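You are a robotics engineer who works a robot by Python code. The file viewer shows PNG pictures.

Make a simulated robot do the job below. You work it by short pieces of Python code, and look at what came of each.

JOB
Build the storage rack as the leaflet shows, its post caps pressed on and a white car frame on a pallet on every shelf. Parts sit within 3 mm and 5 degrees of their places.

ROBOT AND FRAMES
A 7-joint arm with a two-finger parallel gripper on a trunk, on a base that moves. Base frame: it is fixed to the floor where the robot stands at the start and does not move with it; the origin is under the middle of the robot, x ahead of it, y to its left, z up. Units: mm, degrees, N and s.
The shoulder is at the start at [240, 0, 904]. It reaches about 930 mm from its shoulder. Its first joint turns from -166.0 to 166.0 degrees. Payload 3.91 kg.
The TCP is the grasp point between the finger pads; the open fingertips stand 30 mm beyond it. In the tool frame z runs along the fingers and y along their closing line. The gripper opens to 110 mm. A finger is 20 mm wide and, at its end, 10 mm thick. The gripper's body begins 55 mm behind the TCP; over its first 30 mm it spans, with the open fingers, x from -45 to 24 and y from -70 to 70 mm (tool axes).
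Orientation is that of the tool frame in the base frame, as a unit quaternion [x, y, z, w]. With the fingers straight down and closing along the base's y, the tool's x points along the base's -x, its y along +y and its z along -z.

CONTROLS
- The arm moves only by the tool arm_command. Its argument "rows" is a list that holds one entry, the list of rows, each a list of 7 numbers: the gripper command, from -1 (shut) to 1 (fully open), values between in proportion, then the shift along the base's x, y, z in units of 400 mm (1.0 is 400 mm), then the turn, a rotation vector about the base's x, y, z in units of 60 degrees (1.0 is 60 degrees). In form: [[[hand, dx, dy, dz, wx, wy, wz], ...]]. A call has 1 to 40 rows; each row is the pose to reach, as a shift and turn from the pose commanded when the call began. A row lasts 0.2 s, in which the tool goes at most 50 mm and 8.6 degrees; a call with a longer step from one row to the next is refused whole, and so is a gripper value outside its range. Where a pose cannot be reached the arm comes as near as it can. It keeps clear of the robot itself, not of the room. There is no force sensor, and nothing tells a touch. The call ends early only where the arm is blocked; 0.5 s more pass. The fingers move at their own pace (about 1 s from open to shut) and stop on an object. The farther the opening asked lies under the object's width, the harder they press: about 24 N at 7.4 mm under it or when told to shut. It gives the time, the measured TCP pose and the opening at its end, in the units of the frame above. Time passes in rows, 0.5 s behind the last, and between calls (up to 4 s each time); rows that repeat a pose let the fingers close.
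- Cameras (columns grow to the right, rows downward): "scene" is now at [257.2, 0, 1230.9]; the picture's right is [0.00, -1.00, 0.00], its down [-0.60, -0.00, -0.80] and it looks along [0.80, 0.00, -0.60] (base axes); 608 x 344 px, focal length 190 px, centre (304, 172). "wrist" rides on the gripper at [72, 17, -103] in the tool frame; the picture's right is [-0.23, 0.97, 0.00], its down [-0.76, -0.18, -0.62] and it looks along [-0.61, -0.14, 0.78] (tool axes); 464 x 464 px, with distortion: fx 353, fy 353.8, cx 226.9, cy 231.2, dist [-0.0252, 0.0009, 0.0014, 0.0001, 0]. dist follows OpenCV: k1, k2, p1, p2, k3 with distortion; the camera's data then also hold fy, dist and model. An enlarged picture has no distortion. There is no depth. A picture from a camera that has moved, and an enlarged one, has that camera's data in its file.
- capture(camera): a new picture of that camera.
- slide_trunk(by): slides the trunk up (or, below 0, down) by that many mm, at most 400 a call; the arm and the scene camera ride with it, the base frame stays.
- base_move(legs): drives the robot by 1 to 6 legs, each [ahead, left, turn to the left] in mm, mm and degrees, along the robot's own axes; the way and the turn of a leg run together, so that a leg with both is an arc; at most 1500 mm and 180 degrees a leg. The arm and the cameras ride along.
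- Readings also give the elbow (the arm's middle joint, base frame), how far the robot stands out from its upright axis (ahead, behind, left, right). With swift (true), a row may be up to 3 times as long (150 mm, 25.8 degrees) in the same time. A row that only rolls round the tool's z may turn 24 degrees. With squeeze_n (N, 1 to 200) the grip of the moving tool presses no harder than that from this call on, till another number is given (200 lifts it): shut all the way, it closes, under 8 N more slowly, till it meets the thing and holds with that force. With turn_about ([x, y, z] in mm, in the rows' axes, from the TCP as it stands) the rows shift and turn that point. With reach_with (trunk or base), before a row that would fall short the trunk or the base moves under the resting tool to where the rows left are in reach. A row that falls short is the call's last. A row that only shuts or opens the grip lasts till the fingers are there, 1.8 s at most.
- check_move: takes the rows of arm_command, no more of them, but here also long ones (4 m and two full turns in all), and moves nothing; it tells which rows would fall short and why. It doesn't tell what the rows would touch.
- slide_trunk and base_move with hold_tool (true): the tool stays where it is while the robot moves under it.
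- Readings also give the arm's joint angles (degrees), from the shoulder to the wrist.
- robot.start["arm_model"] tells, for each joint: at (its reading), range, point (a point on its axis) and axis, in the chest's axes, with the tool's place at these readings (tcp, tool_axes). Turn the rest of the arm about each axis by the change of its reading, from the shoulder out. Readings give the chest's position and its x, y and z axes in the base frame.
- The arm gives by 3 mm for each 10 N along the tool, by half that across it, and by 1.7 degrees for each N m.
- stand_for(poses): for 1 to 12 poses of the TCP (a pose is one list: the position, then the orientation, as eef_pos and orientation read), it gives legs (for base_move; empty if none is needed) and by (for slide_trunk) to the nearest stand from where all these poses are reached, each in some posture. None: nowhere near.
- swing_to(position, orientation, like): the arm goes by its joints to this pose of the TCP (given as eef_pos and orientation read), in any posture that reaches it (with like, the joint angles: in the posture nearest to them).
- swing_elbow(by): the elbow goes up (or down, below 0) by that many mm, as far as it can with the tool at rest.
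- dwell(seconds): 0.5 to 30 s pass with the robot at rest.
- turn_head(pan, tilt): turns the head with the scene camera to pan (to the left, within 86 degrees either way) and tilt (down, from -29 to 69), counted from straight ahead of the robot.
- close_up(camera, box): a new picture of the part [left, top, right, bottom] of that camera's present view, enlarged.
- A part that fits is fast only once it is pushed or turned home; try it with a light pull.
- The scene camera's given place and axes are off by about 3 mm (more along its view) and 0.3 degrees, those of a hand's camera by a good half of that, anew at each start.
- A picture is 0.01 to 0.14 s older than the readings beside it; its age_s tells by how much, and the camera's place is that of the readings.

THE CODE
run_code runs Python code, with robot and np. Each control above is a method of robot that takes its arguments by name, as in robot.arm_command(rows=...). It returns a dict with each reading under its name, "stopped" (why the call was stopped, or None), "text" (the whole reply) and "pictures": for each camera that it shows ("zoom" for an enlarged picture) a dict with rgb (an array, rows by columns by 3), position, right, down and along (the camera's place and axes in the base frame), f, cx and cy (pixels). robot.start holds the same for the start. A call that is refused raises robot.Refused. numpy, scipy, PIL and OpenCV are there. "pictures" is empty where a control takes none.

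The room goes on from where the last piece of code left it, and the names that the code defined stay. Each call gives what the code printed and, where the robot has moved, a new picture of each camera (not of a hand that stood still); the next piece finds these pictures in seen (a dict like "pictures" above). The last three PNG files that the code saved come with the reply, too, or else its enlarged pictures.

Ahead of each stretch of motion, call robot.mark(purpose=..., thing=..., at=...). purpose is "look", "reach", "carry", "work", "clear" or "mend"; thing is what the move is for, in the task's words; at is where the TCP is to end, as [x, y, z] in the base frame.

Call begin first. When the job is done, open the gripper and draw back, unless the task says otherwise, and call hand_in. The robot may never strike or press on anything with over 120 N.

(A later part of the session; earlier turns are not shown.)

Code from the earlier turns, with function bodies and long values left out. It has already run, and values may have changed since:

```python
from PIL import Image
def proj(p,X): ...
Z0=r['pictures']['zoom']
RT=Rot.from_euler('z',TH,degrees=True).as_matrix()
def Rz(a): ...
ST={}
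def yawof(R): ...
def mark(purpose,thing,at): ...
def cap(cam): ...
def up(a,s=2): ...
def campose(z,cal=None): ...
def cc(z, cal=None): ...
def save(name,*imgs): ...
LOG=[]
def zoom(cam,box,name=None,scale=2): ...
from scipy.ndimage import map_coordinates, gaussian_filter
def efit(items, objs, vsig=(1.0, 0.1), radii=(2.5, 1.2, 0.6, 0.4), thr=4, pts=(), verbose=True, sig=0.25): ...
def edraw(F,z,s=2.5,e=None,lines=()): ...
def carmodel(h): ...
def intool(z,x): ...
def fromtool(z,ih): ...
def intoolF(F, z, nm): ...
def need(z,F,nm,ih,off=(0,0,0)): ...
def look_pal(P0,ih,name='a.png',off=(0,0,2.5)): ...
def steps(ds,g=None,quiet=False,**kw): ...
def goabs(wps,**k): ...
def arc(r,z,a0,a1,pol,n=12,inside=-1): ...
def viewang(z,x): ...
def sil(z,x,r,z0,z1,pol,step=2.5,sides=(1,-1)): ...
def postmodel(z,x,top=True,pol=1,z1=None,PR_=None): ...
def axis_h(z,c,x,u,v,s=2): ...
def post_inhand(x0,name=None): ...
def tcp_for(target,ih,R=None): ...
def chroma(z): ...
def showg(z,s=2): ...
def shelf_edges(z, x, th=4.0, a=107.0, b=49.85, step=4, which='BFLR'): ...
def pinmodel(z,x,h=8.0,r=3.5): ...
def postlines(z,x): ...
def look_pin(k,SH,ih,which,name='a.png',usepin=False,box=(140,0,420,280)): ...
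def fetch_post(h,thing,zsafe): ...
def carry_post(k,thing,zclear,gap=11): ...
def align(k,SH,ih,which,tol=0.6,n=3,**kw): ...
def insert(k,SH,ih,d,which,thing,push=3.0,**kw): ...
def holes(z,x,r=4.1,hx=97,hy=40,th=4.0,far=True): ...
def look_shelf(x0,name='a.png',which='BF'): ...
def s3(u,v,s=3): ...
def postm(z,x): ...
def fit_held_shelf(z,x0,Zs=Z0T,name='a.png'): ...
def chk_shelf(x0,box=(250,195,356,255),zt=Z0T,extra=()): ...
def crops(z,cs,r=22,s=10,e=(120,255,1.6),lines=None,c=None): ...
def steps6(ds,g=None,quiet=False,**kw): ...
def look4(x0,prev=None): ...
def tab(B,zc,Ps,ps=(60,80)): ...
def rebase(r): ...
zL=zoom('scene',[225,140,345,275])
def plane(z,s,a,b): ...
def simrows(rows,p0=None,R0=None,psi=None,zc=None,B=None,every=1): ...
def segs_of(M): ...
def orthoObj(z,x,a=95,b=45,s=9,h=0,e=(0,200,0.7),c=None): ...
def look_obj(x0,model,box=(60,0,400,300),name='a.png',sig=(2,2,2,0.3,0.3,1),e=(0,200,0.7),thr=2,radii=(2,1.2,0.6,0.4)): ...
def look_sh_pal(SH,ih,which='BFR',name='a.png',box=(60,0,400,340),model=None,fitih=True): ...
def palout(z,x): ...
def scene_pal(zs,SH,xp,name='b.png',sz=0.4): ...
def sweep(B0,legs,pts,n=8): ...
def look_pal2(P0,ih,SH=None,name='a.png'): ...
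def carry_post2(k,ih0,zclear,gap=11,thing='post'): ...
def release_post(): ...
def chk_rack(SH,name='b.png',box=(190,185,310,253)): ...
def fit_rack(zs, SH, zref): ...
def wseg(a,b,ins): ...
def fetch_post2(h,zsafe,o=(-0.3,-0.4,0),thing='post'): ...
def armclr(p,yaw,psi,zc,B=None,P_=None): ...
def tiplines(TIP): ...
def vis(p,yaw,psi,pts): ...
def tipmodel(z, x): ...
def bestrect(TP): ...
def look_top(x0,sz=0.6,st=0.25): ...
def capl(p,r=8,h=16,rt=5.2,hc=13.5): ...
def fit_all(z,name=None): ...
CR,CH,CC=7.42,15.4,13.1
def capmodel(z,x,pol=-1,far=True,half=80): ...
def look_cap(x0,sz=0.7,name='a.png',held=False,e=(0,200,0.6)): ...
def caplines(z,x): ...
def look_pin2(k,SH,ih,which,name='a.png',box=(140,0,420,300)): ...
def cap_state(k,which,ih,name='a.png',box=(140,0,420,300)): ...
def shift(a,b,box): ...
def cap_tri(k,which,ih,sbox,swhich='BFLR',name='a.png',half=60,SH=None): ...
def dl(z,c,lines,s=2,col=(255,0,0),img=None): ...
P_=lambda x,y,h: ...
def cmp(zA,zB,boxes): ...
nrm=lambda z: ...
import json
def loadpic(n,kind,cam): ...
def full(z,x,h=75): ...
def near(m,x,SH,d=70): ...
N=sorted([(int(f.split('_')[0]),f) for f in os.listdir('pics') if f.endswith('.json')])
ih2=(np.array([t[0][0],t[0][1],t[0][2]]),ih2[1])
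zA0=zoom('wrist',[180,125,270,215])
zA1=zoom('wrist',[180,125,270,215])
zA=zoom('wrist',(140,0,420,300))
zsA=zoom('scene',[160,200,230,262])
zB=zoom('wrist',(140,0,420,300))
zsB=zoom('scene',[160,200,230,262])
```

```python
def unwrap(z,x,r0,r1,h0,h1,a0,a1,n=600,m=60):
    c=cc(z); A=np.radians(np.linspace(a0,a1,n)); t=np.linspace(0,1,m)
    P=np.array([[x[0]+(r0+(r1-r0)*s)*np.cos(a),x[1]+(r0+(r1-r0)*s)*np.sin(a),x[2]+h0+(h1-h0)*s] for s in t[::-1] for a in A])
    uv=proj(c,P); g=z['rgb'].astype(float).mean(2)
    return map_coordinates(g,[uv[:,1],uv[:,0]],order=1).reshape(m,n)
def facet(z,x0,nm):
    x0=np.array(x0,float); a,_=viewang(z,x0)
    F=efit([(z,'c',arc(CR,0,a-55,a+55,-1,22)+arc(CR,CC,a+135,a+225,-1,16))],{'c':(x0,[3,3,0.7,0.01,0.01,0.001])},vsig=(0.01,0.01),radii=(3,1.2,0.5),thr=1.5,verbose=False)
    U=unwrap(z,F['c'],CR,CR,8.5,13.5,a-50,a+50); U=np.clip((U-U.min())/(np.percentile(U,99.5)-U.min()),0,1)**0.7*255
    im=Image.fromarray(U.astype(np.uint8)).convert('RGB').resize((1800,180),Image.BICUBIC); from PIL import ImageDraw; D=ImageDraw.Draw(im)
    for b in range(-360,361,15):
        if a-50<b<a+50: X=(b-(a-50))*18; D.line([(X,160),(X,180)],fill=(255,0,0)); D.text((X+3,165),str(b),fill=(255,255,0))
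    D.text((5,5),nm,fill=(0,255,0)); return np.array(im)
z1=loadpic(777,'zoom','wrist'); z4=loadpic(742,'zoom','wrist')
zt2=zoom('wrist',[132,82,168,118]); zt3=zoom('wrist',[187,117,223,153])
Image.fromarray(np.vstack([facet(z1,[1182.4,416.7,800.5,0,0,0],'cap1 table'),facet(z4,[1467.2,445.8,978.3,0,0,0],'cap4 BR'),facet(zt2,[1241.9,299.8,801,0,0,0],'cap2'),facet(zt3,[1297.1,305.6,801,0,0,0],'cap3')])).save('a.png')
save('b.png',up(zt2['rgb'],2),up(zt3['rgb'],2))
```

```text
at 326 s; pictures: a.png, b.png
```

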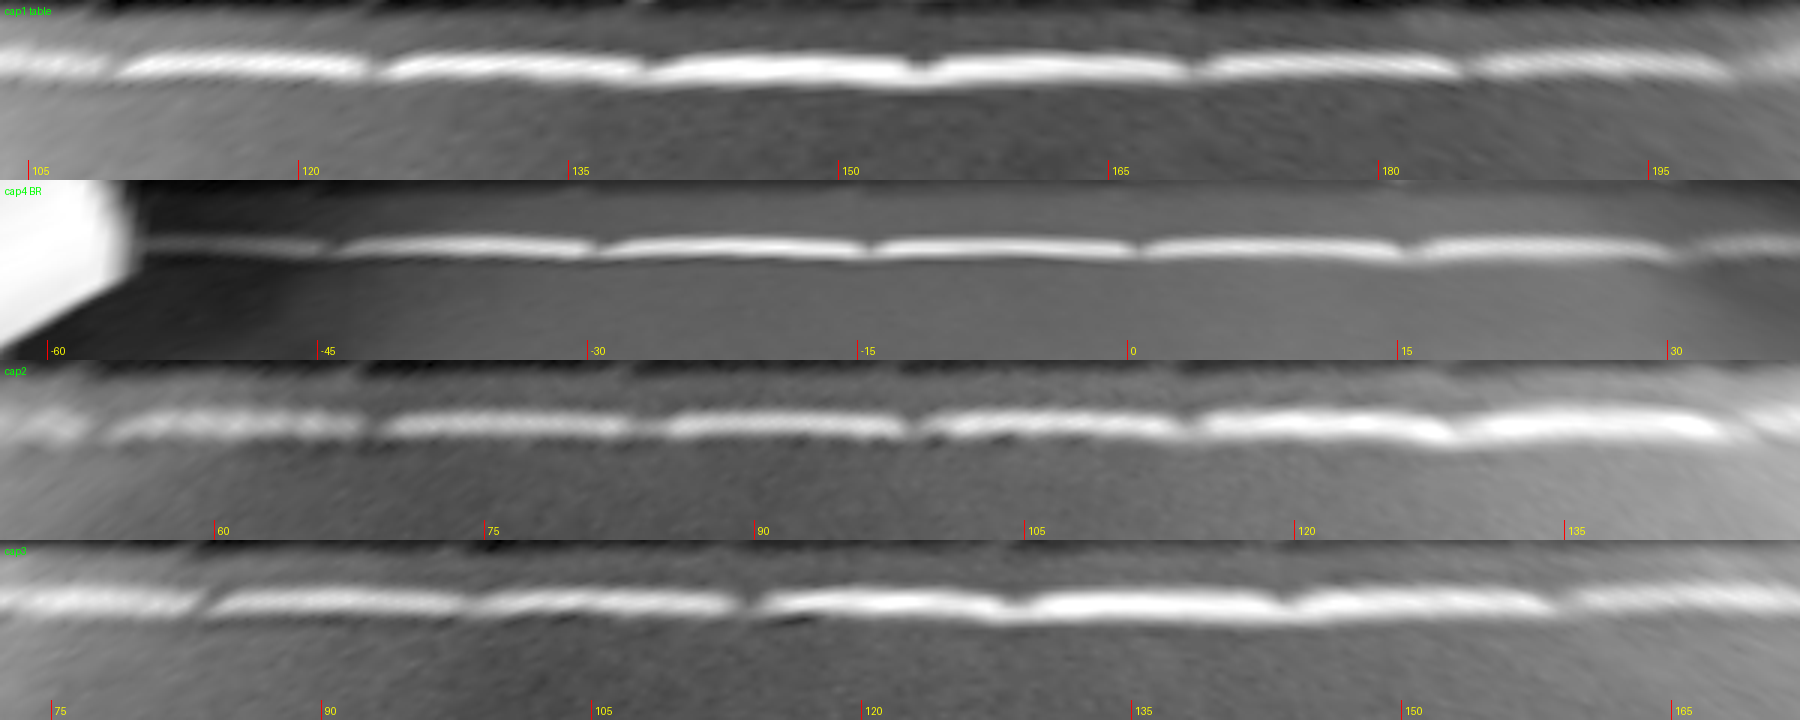

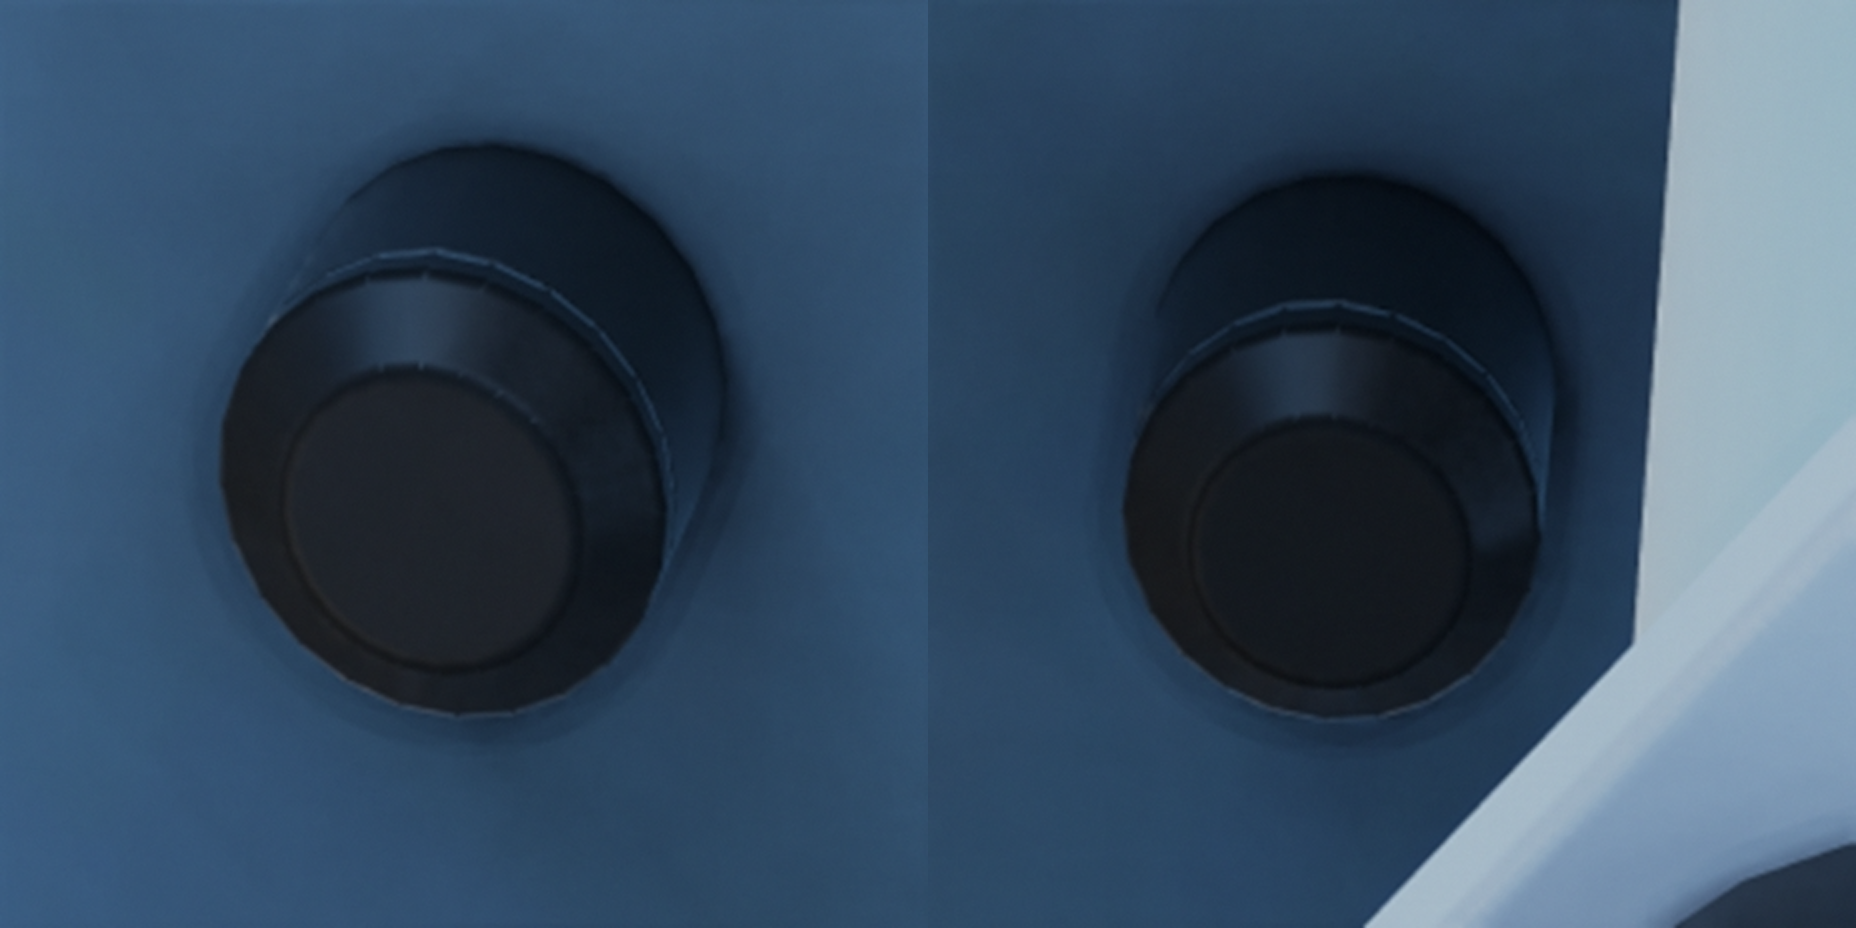

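```python
save('a.png',up(zL['rgb'],3)); save('b.png',up(zoom('scene',[240,150,410,310])['rgb'],3)); save('c.png',up(Z0['rgb'],3))
```

```text
at 326 s; pictures: a.png, b.png, c.png
```

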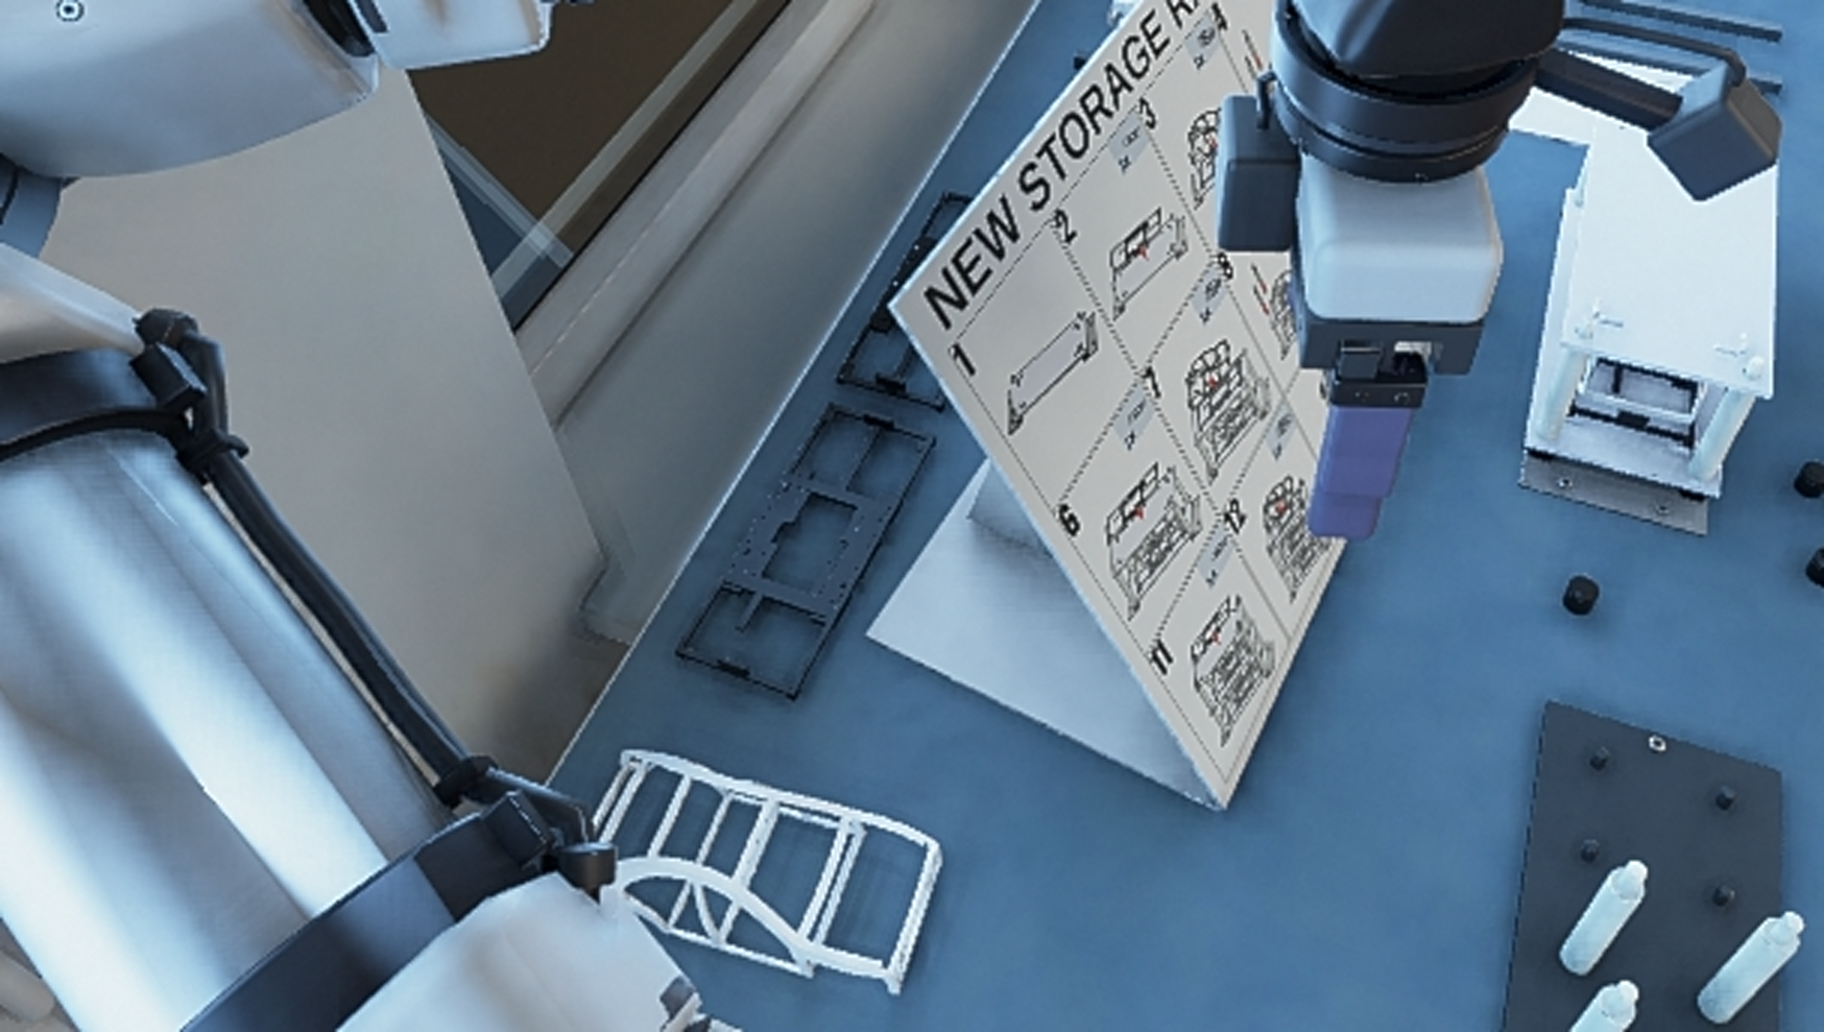

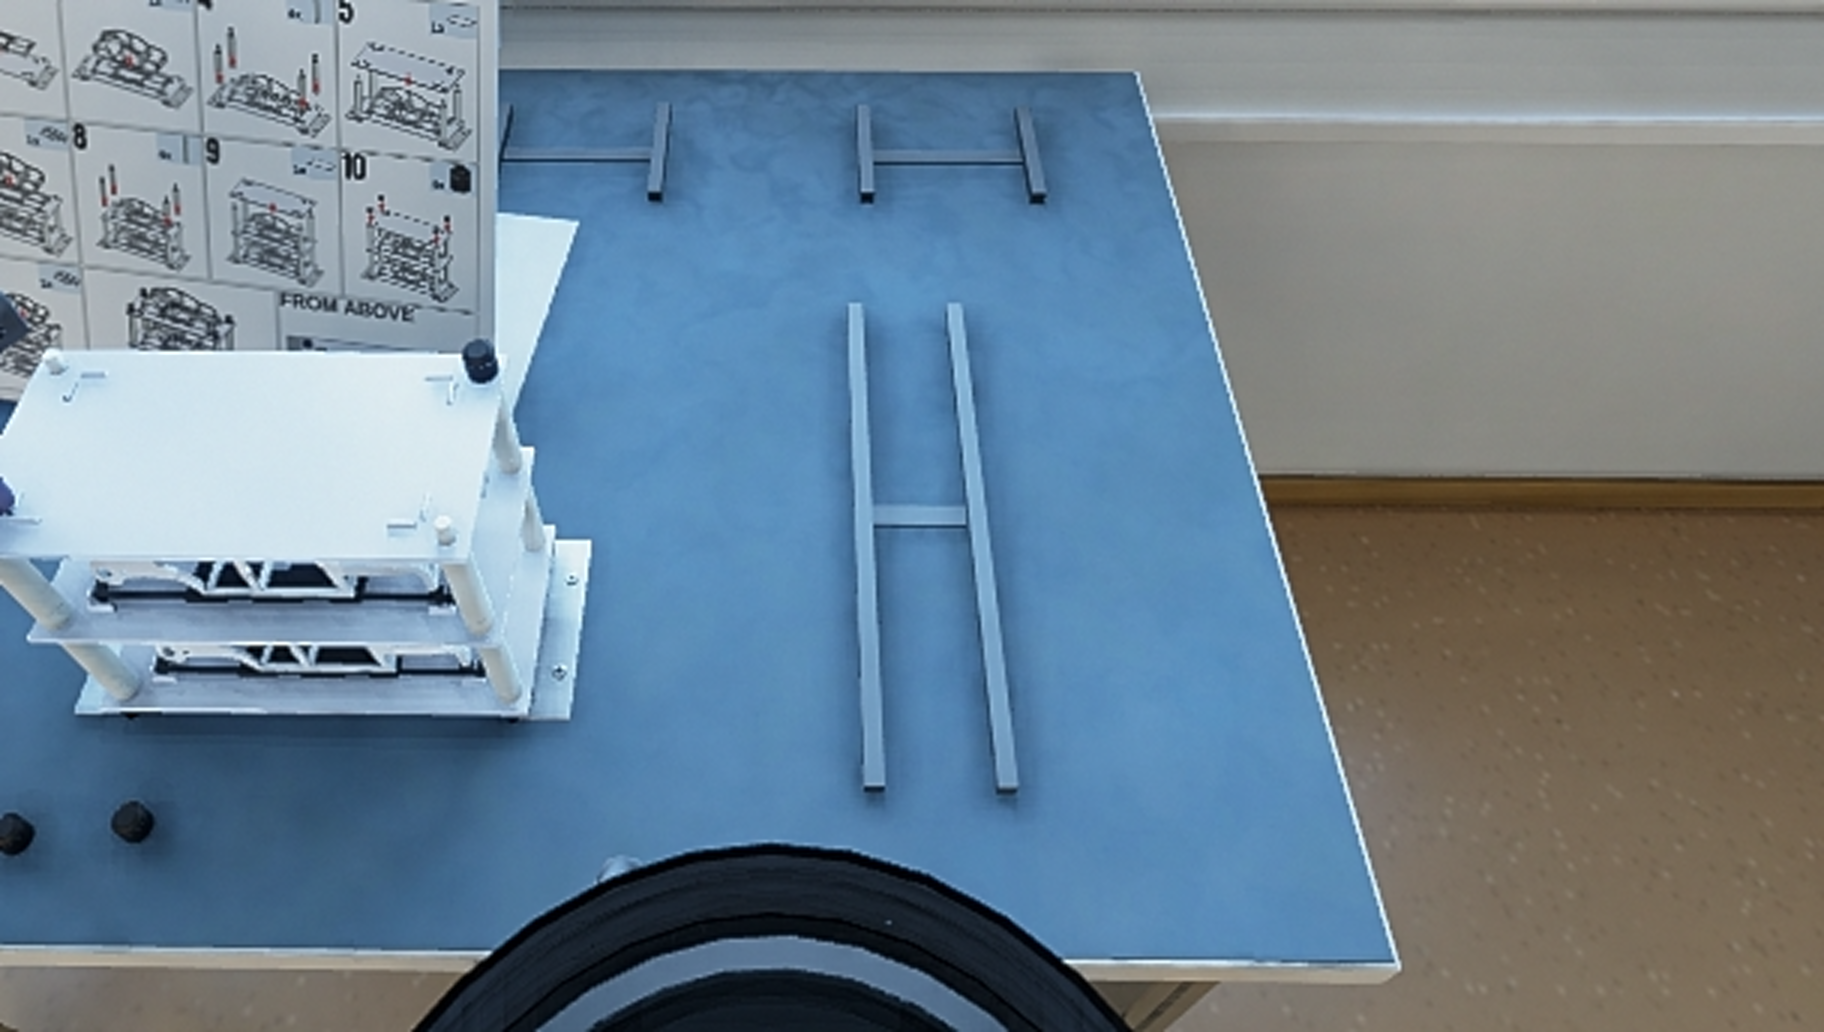

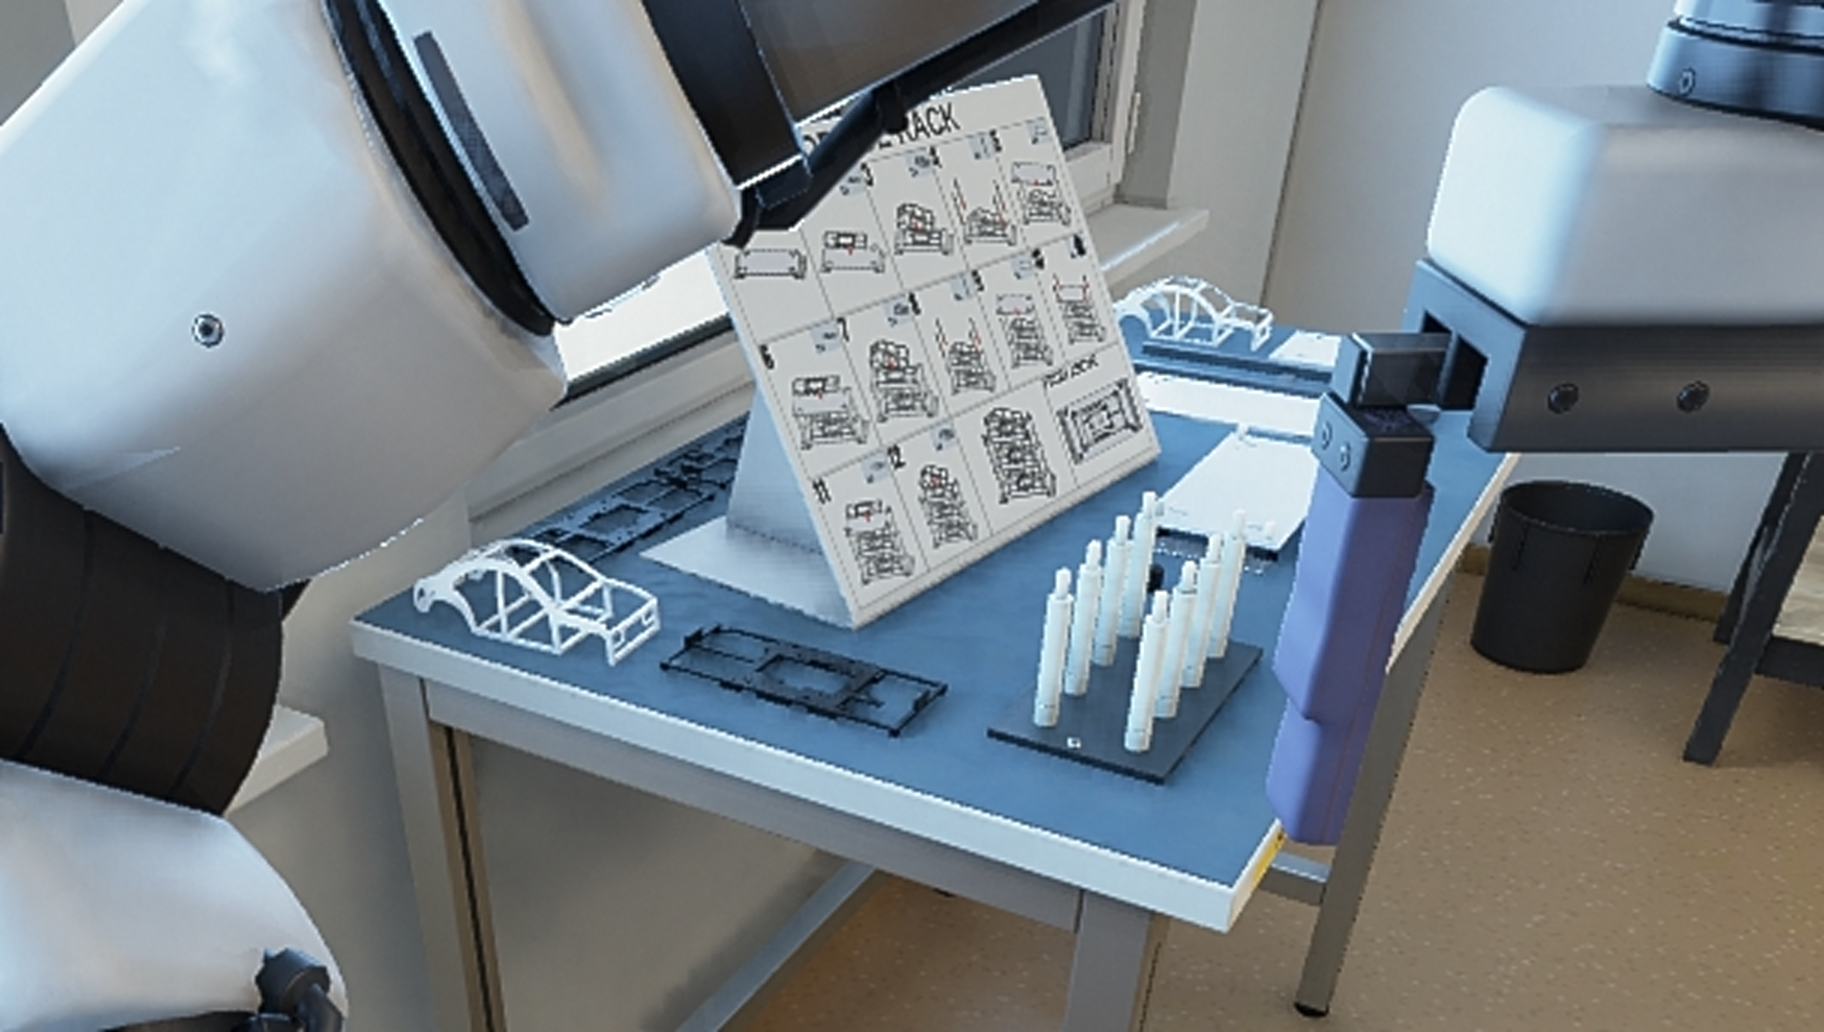

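```python
for i,l in enumerate(LOG):
    if abs(l[0][0]-1468)<5 and abs(l[0][1]-446)<5 and l[0][2]>1000: print(i,l[0],l[1],l[2],l[3])
z7=loadpic(717,'zoom','wrist'); z23=loadpic(723,'zoom','wrist'); z29=loadpic(729,'zoom','wrist'); z51=loadpic(751,'zoom','wrist')
def incap(z):
    o,Rc=campose(z); Rt=ST['R']; 
    w=cc(cap('wrist')); Rw=np.c_[w['right'],w['down'],w['along']]; off=Rw.T@(ST['p']-w['position']); Rrel=Rw.T@ST['R']
    return np.r_[o+Rc@off+Rc@Rrel@np.array([-0.2,0.15,33.9]),0,0,0]
Image.fromarray(np.vstack([facet(z,incap(z),nm) for z,nm in ((z7,'table'),(z23,'hover'),(z29,'gap 2'),(z4,'10 N'),(z51,'23 N'))])).save('a.png')
save('b.png',up(z29['rgb'],2),up(loadpic(738,'zoom','wrist')['rgb'],2))
```

```text
124 [1468.22  446.61 1029.27] [-1.79  0.73  2.24] [ 0.25 -1.53  1.03] [-0.16  0.17  0.46]
125 [1468.72  445.71 1022.77] [-2.27  0.45  0.24] [-0.48 -0.07  0.83] [-0.05  0.22  0.61]
126 [1469.02  445.71 1008.77] [-1.44  0.29  3.49] [-1.3   1.14  3.13] [-0.16  0.13  0.58]
127 [1469.02  445.31 1003.77] [-2.5  -0.66  7.01] [-1.27 -0.21  7.33] [0.35 0.19 0.49]
128 [1468.02  445.31 1013.57] [-0.33  0.82 -0.37] [-1.51  0.07 -0.57] [0.06 0.11 0.45]
129 [1468.02  445.31 1010.77] [-1.46  0.71 -0.06] [-1.   -0.55  1.43] [0.   0.06 0.6 ]
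130 [1468.02  445.31 1010.77] [-1.47  0.79 -0.54] [-1.05 -0.47  0.93] [-0.03  0.08  0.6 ]
at 326 s; pictures: a.png, b.png
```

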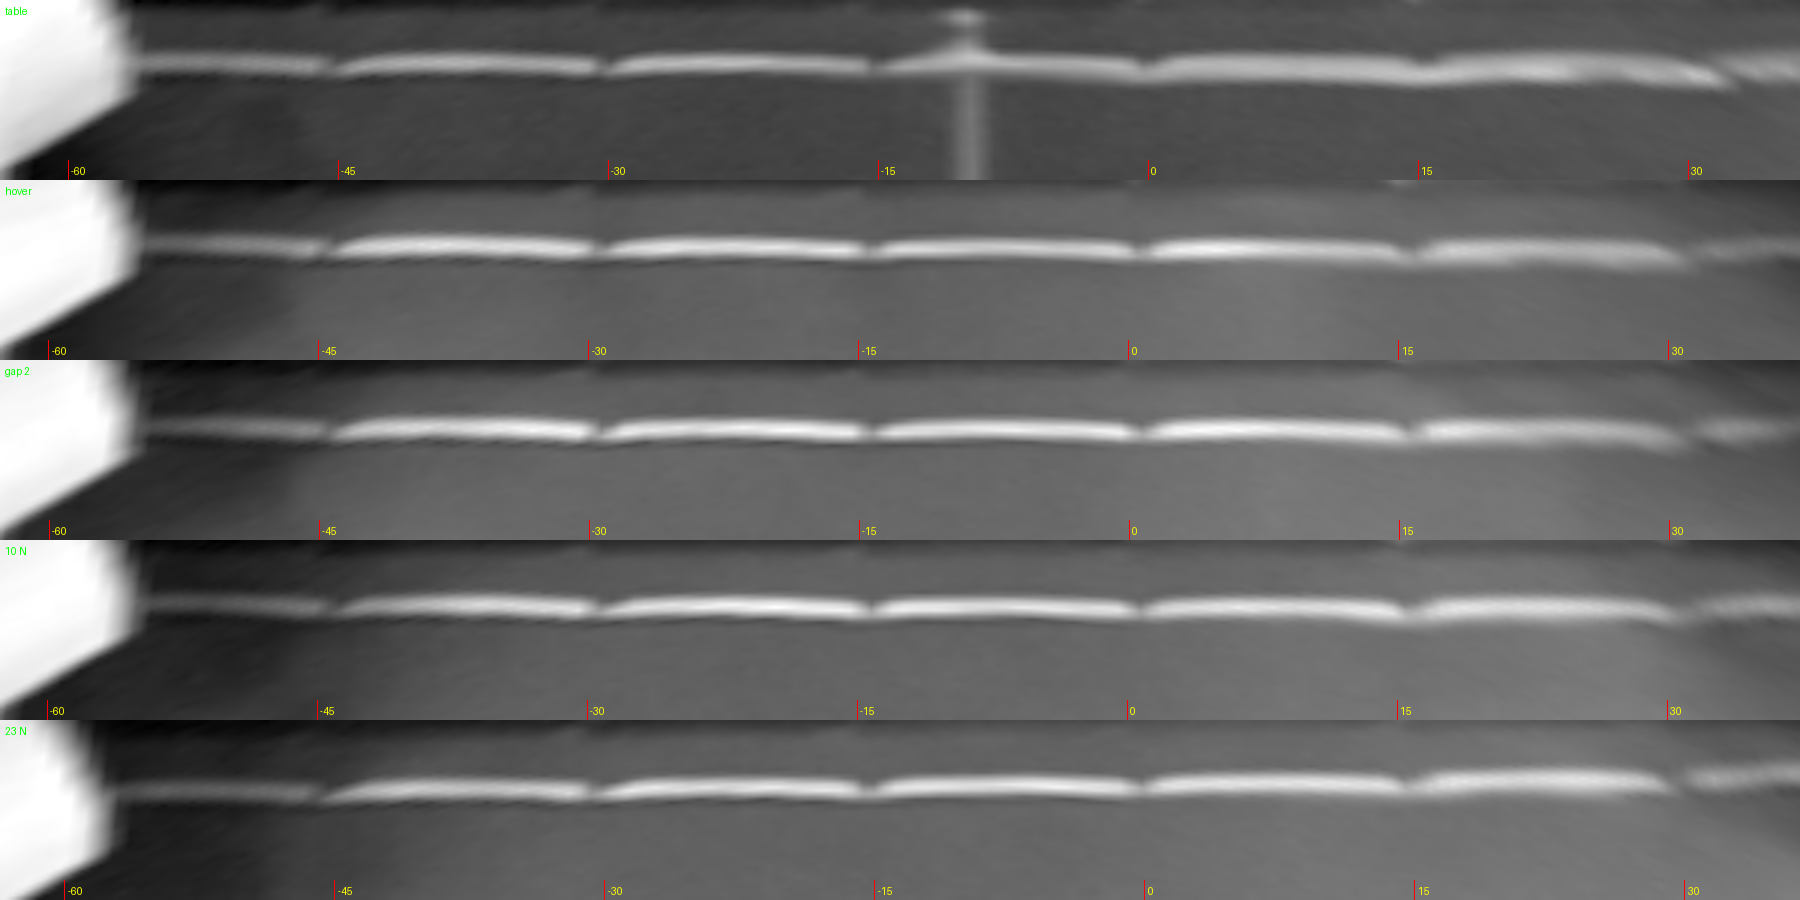

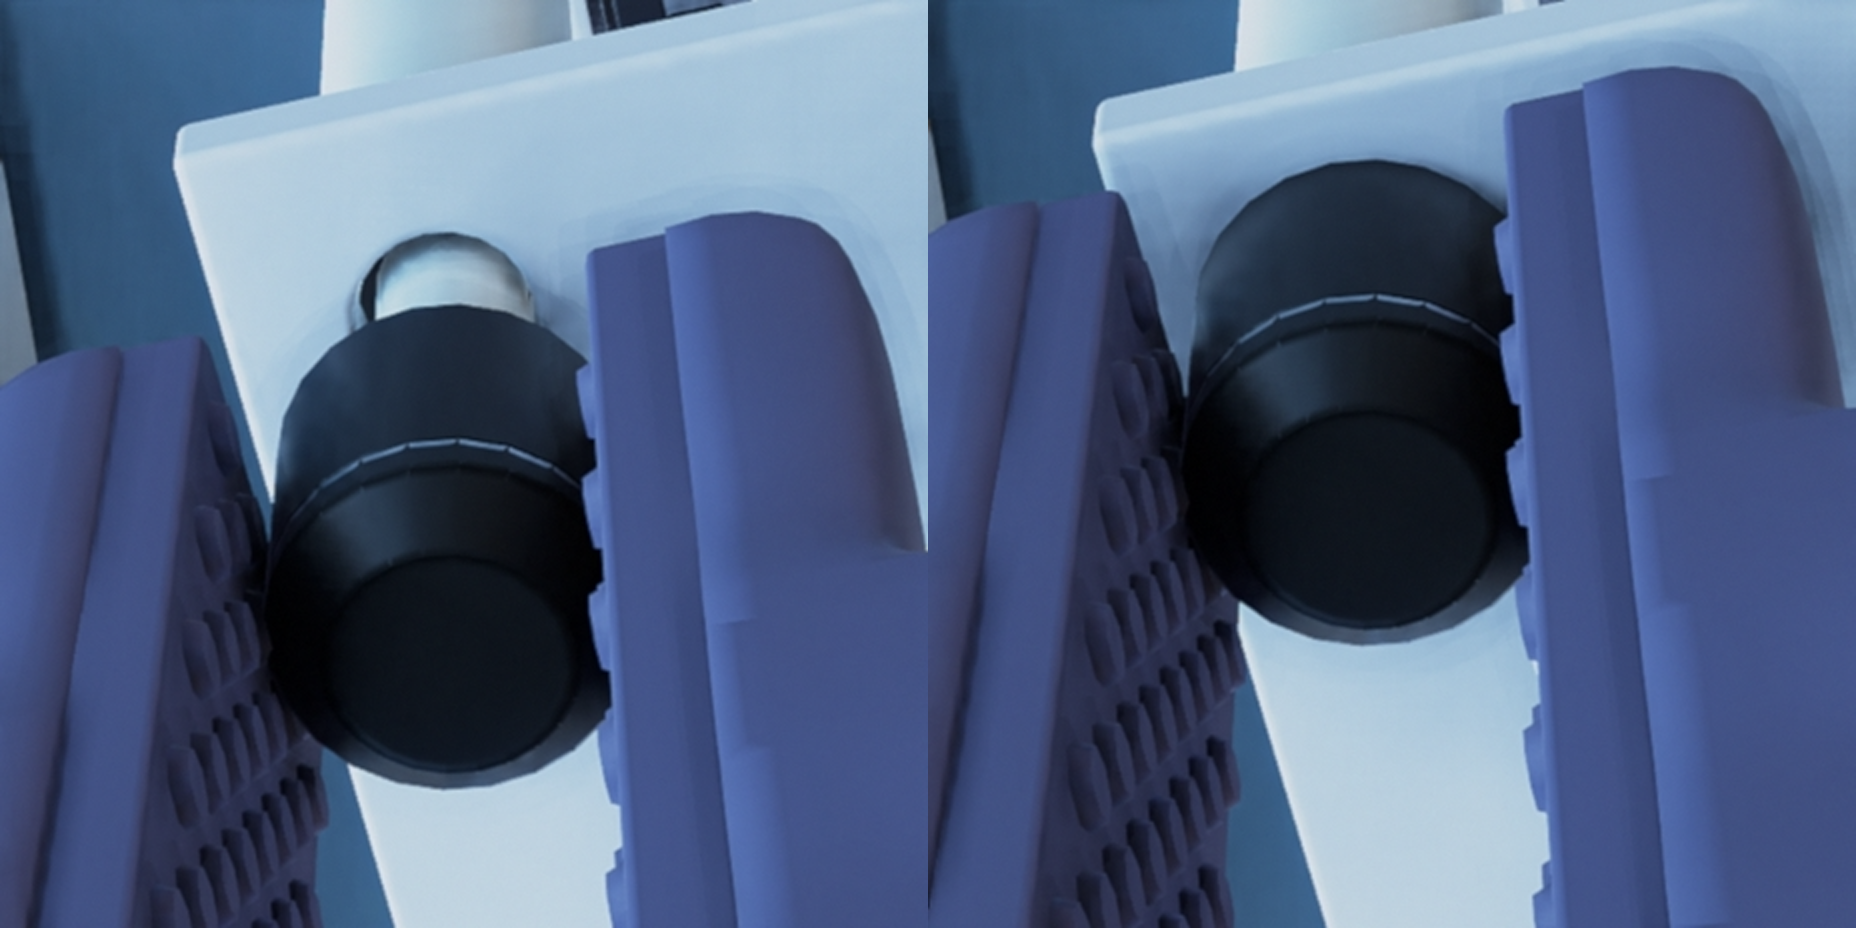

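```python
w=cc(cap('wrist')); Rw=np.c_[w['right'],w['down'],w['along']]; OFF=Rw.T@(ST['p']-w['position']); RREL=Rw.T@ST['R']
last=None
for n,f in N:
    if 'wrist' in f and n<720:
        j=json.load(open('pics/'+f)); z={k:(np.array(v) if isinstance(v,list) else v) for k,v in j.items()}; z['cam']='wrist'
        o,Rc=campose(z); p=o+Rc@OFF; y=yawof(Rc@RREL)
        fx=900<p[0]<1160 and 290<p[1]<430 and p[2]<920
        rk=min(abs(p[0]-1274),abs(p[0]-1468))<6 and abs(abs(p[1]-405)-40)<6 and p[2]<1010
        if (fx or rk) and (last is None or np.linalg.norm(p[:2]-last)>10): print(n,p.round(),round(y,1)); last=p[:2]
print(np.round(RT,3))
```

```text
163 [1098.  401.  880.] -180.0
171 [1470.  445.  920.] 180.0
218 [1099.  346.  880.] 179.9
226 [1472.  365.  911.] 179.8
245 [1049.  400.  878.] 179.9
253 [1272.  445.  909.] 179.8
267 [1051.  346.  880.] 179.7
277 [1274.  363.  910.] 179.9
493 [1008.  401.  881.] 180.0
503 [1467.  444.  991.] -179.9
537 [1004.  345.  879.] 179.9
554 [1466.  364.  988.] 179.9
576 [959. 399. 877.] 179.9
585 [1271.  445.  987.] 179.9
606 [961. 344. 882.] 180.0
613 [1273.  365.  989.] 179.8
[[ 0.85  0.53  0.  ]
 [-0.53  0.85 -0.  ]
 [-0.    0.    1.  ]]
at 326 s; pictures: none, as the robot has not moved
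```

```python
def twist(angs,dz,ih,lat=(0,0)):
    e=ST['R']@np.r_[ih[0][:2],0]
    return [(*(np.array(lat)-(Rz(a)@e-e)[:2]),z,a) for a,z in zip(angs,dz)]
rows=twist([6,12,18,24,30,36,36,36],[-0.3,-0.6,-1.2,-1.8,-2.2,-2.6,-4.5,-4.5],ih2)
r=steps(rows)
d3,F=cap_tri('FL','BFL',ih2,[165,192,270,258],swhich='BFL',name='b.png')
zA0=zoom('wrist',[180,125,270,215]); save('a.png',up(zA0['rgb'],2))
```

```text
t 327.5 p [1274.23  365.   1013.63] eef [1273.33  365.74 1015.  ] yaw 1.29 zaxis deg [ 0.04 -0.1 ] w 14.0 | q [-114.  103.   84.  119.   75.   89.  -97.] elb [1273.    3. 1214.] chest z 1129.9 stopped None
   meas-cmd [-0.67 -1.4   2.81] eef-cmd [-1.57 -0.66  4.18] rot [-0.06 -0.08  0.54]
tri need [ 0.39  0.14 -0.08] ['33/38', '112/113', '193/200', '19/19']
at 328 s; pictures: scene, wrist, b.png, a.png
```

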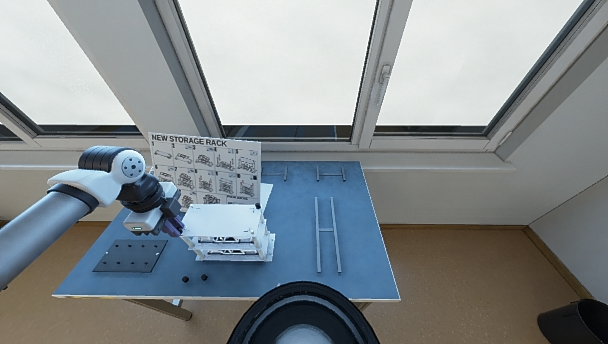

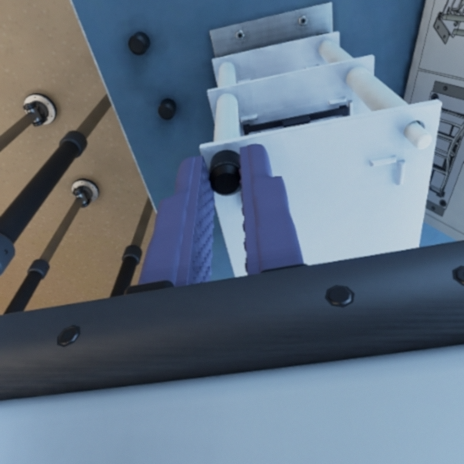

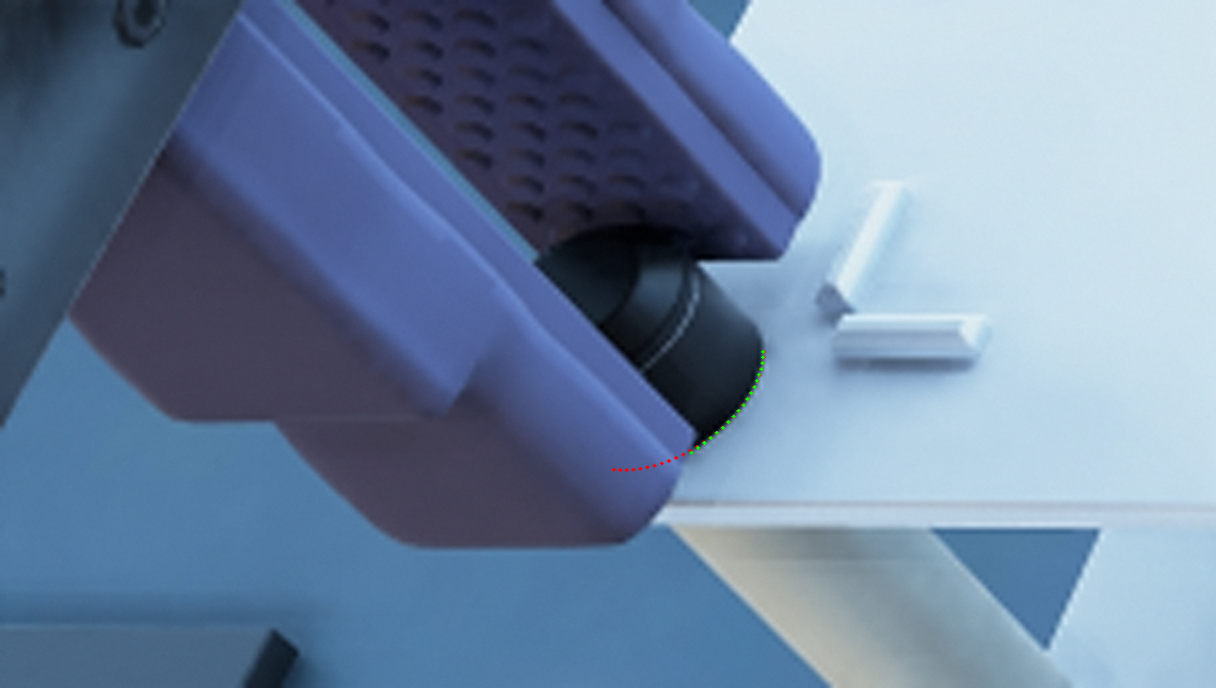

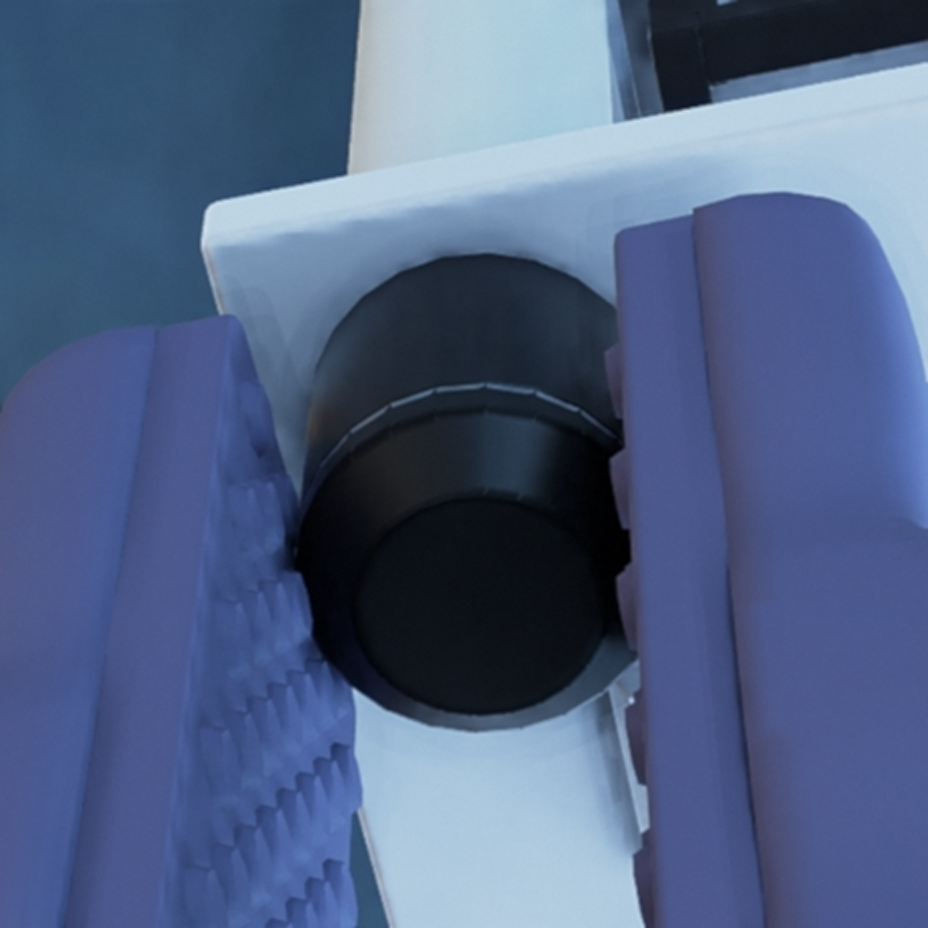

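```python
r=steps([(0,0,-3),(0,0,-3)],quiet=True)
zA=zoom('wrist',(140,0,420,300)); zA0=zoom('wrist',[180,125,270,215])
r=steps([(0,0,4),(0,0,7),(0,0,8.8),(0,0,8.8)])
zB=zoom('wrist',(140,0,420,300)); zA1=zoom('wrist',[180,125,270,215])
cmp(zA,zB,dict(corner=(200,430,260,485),cap=(255,460,335,610),flange=(230,30,640,130)))
d3,F=cap_tri('FL','BFL',ih2,[165,192,270,258],swhich='BFL',name=None)
save('b.png',up(zA0['rgb'],2),up(zA1['rgb'],2))
```

```text
t 328.9 p [1273.46  366.07 1015.23] eef [1273.44  365.93 1017.  ] yaw 1.03 zaxis deg [ 0.1  -0.14] w 14.0 | q [-114.  103.   83.  119.   75.   89.  -96.] elb [1275.    4. 1219.] chest z 1129.5 stopped None
   meas-cmd [-1.44 -0.33 -1.39] eef-cmd [-1.46 -0.47  0.38] rot [-0.1  -0.15  0.28]
corner (array([-0.1 , -3.26], dtype=float32), 0.988)
cap (array([-0.06,  0.07], dtype=float32), 0.996)
flange (array([-0.8 , -1.78], dtype=float32), 0.991)
tri need [ 0.45 -0.2  -2.51] ['32/38', '111/115', '199/207', '18/20']
at 329 s; pictures: scene, wrist, a.png, b.png
```

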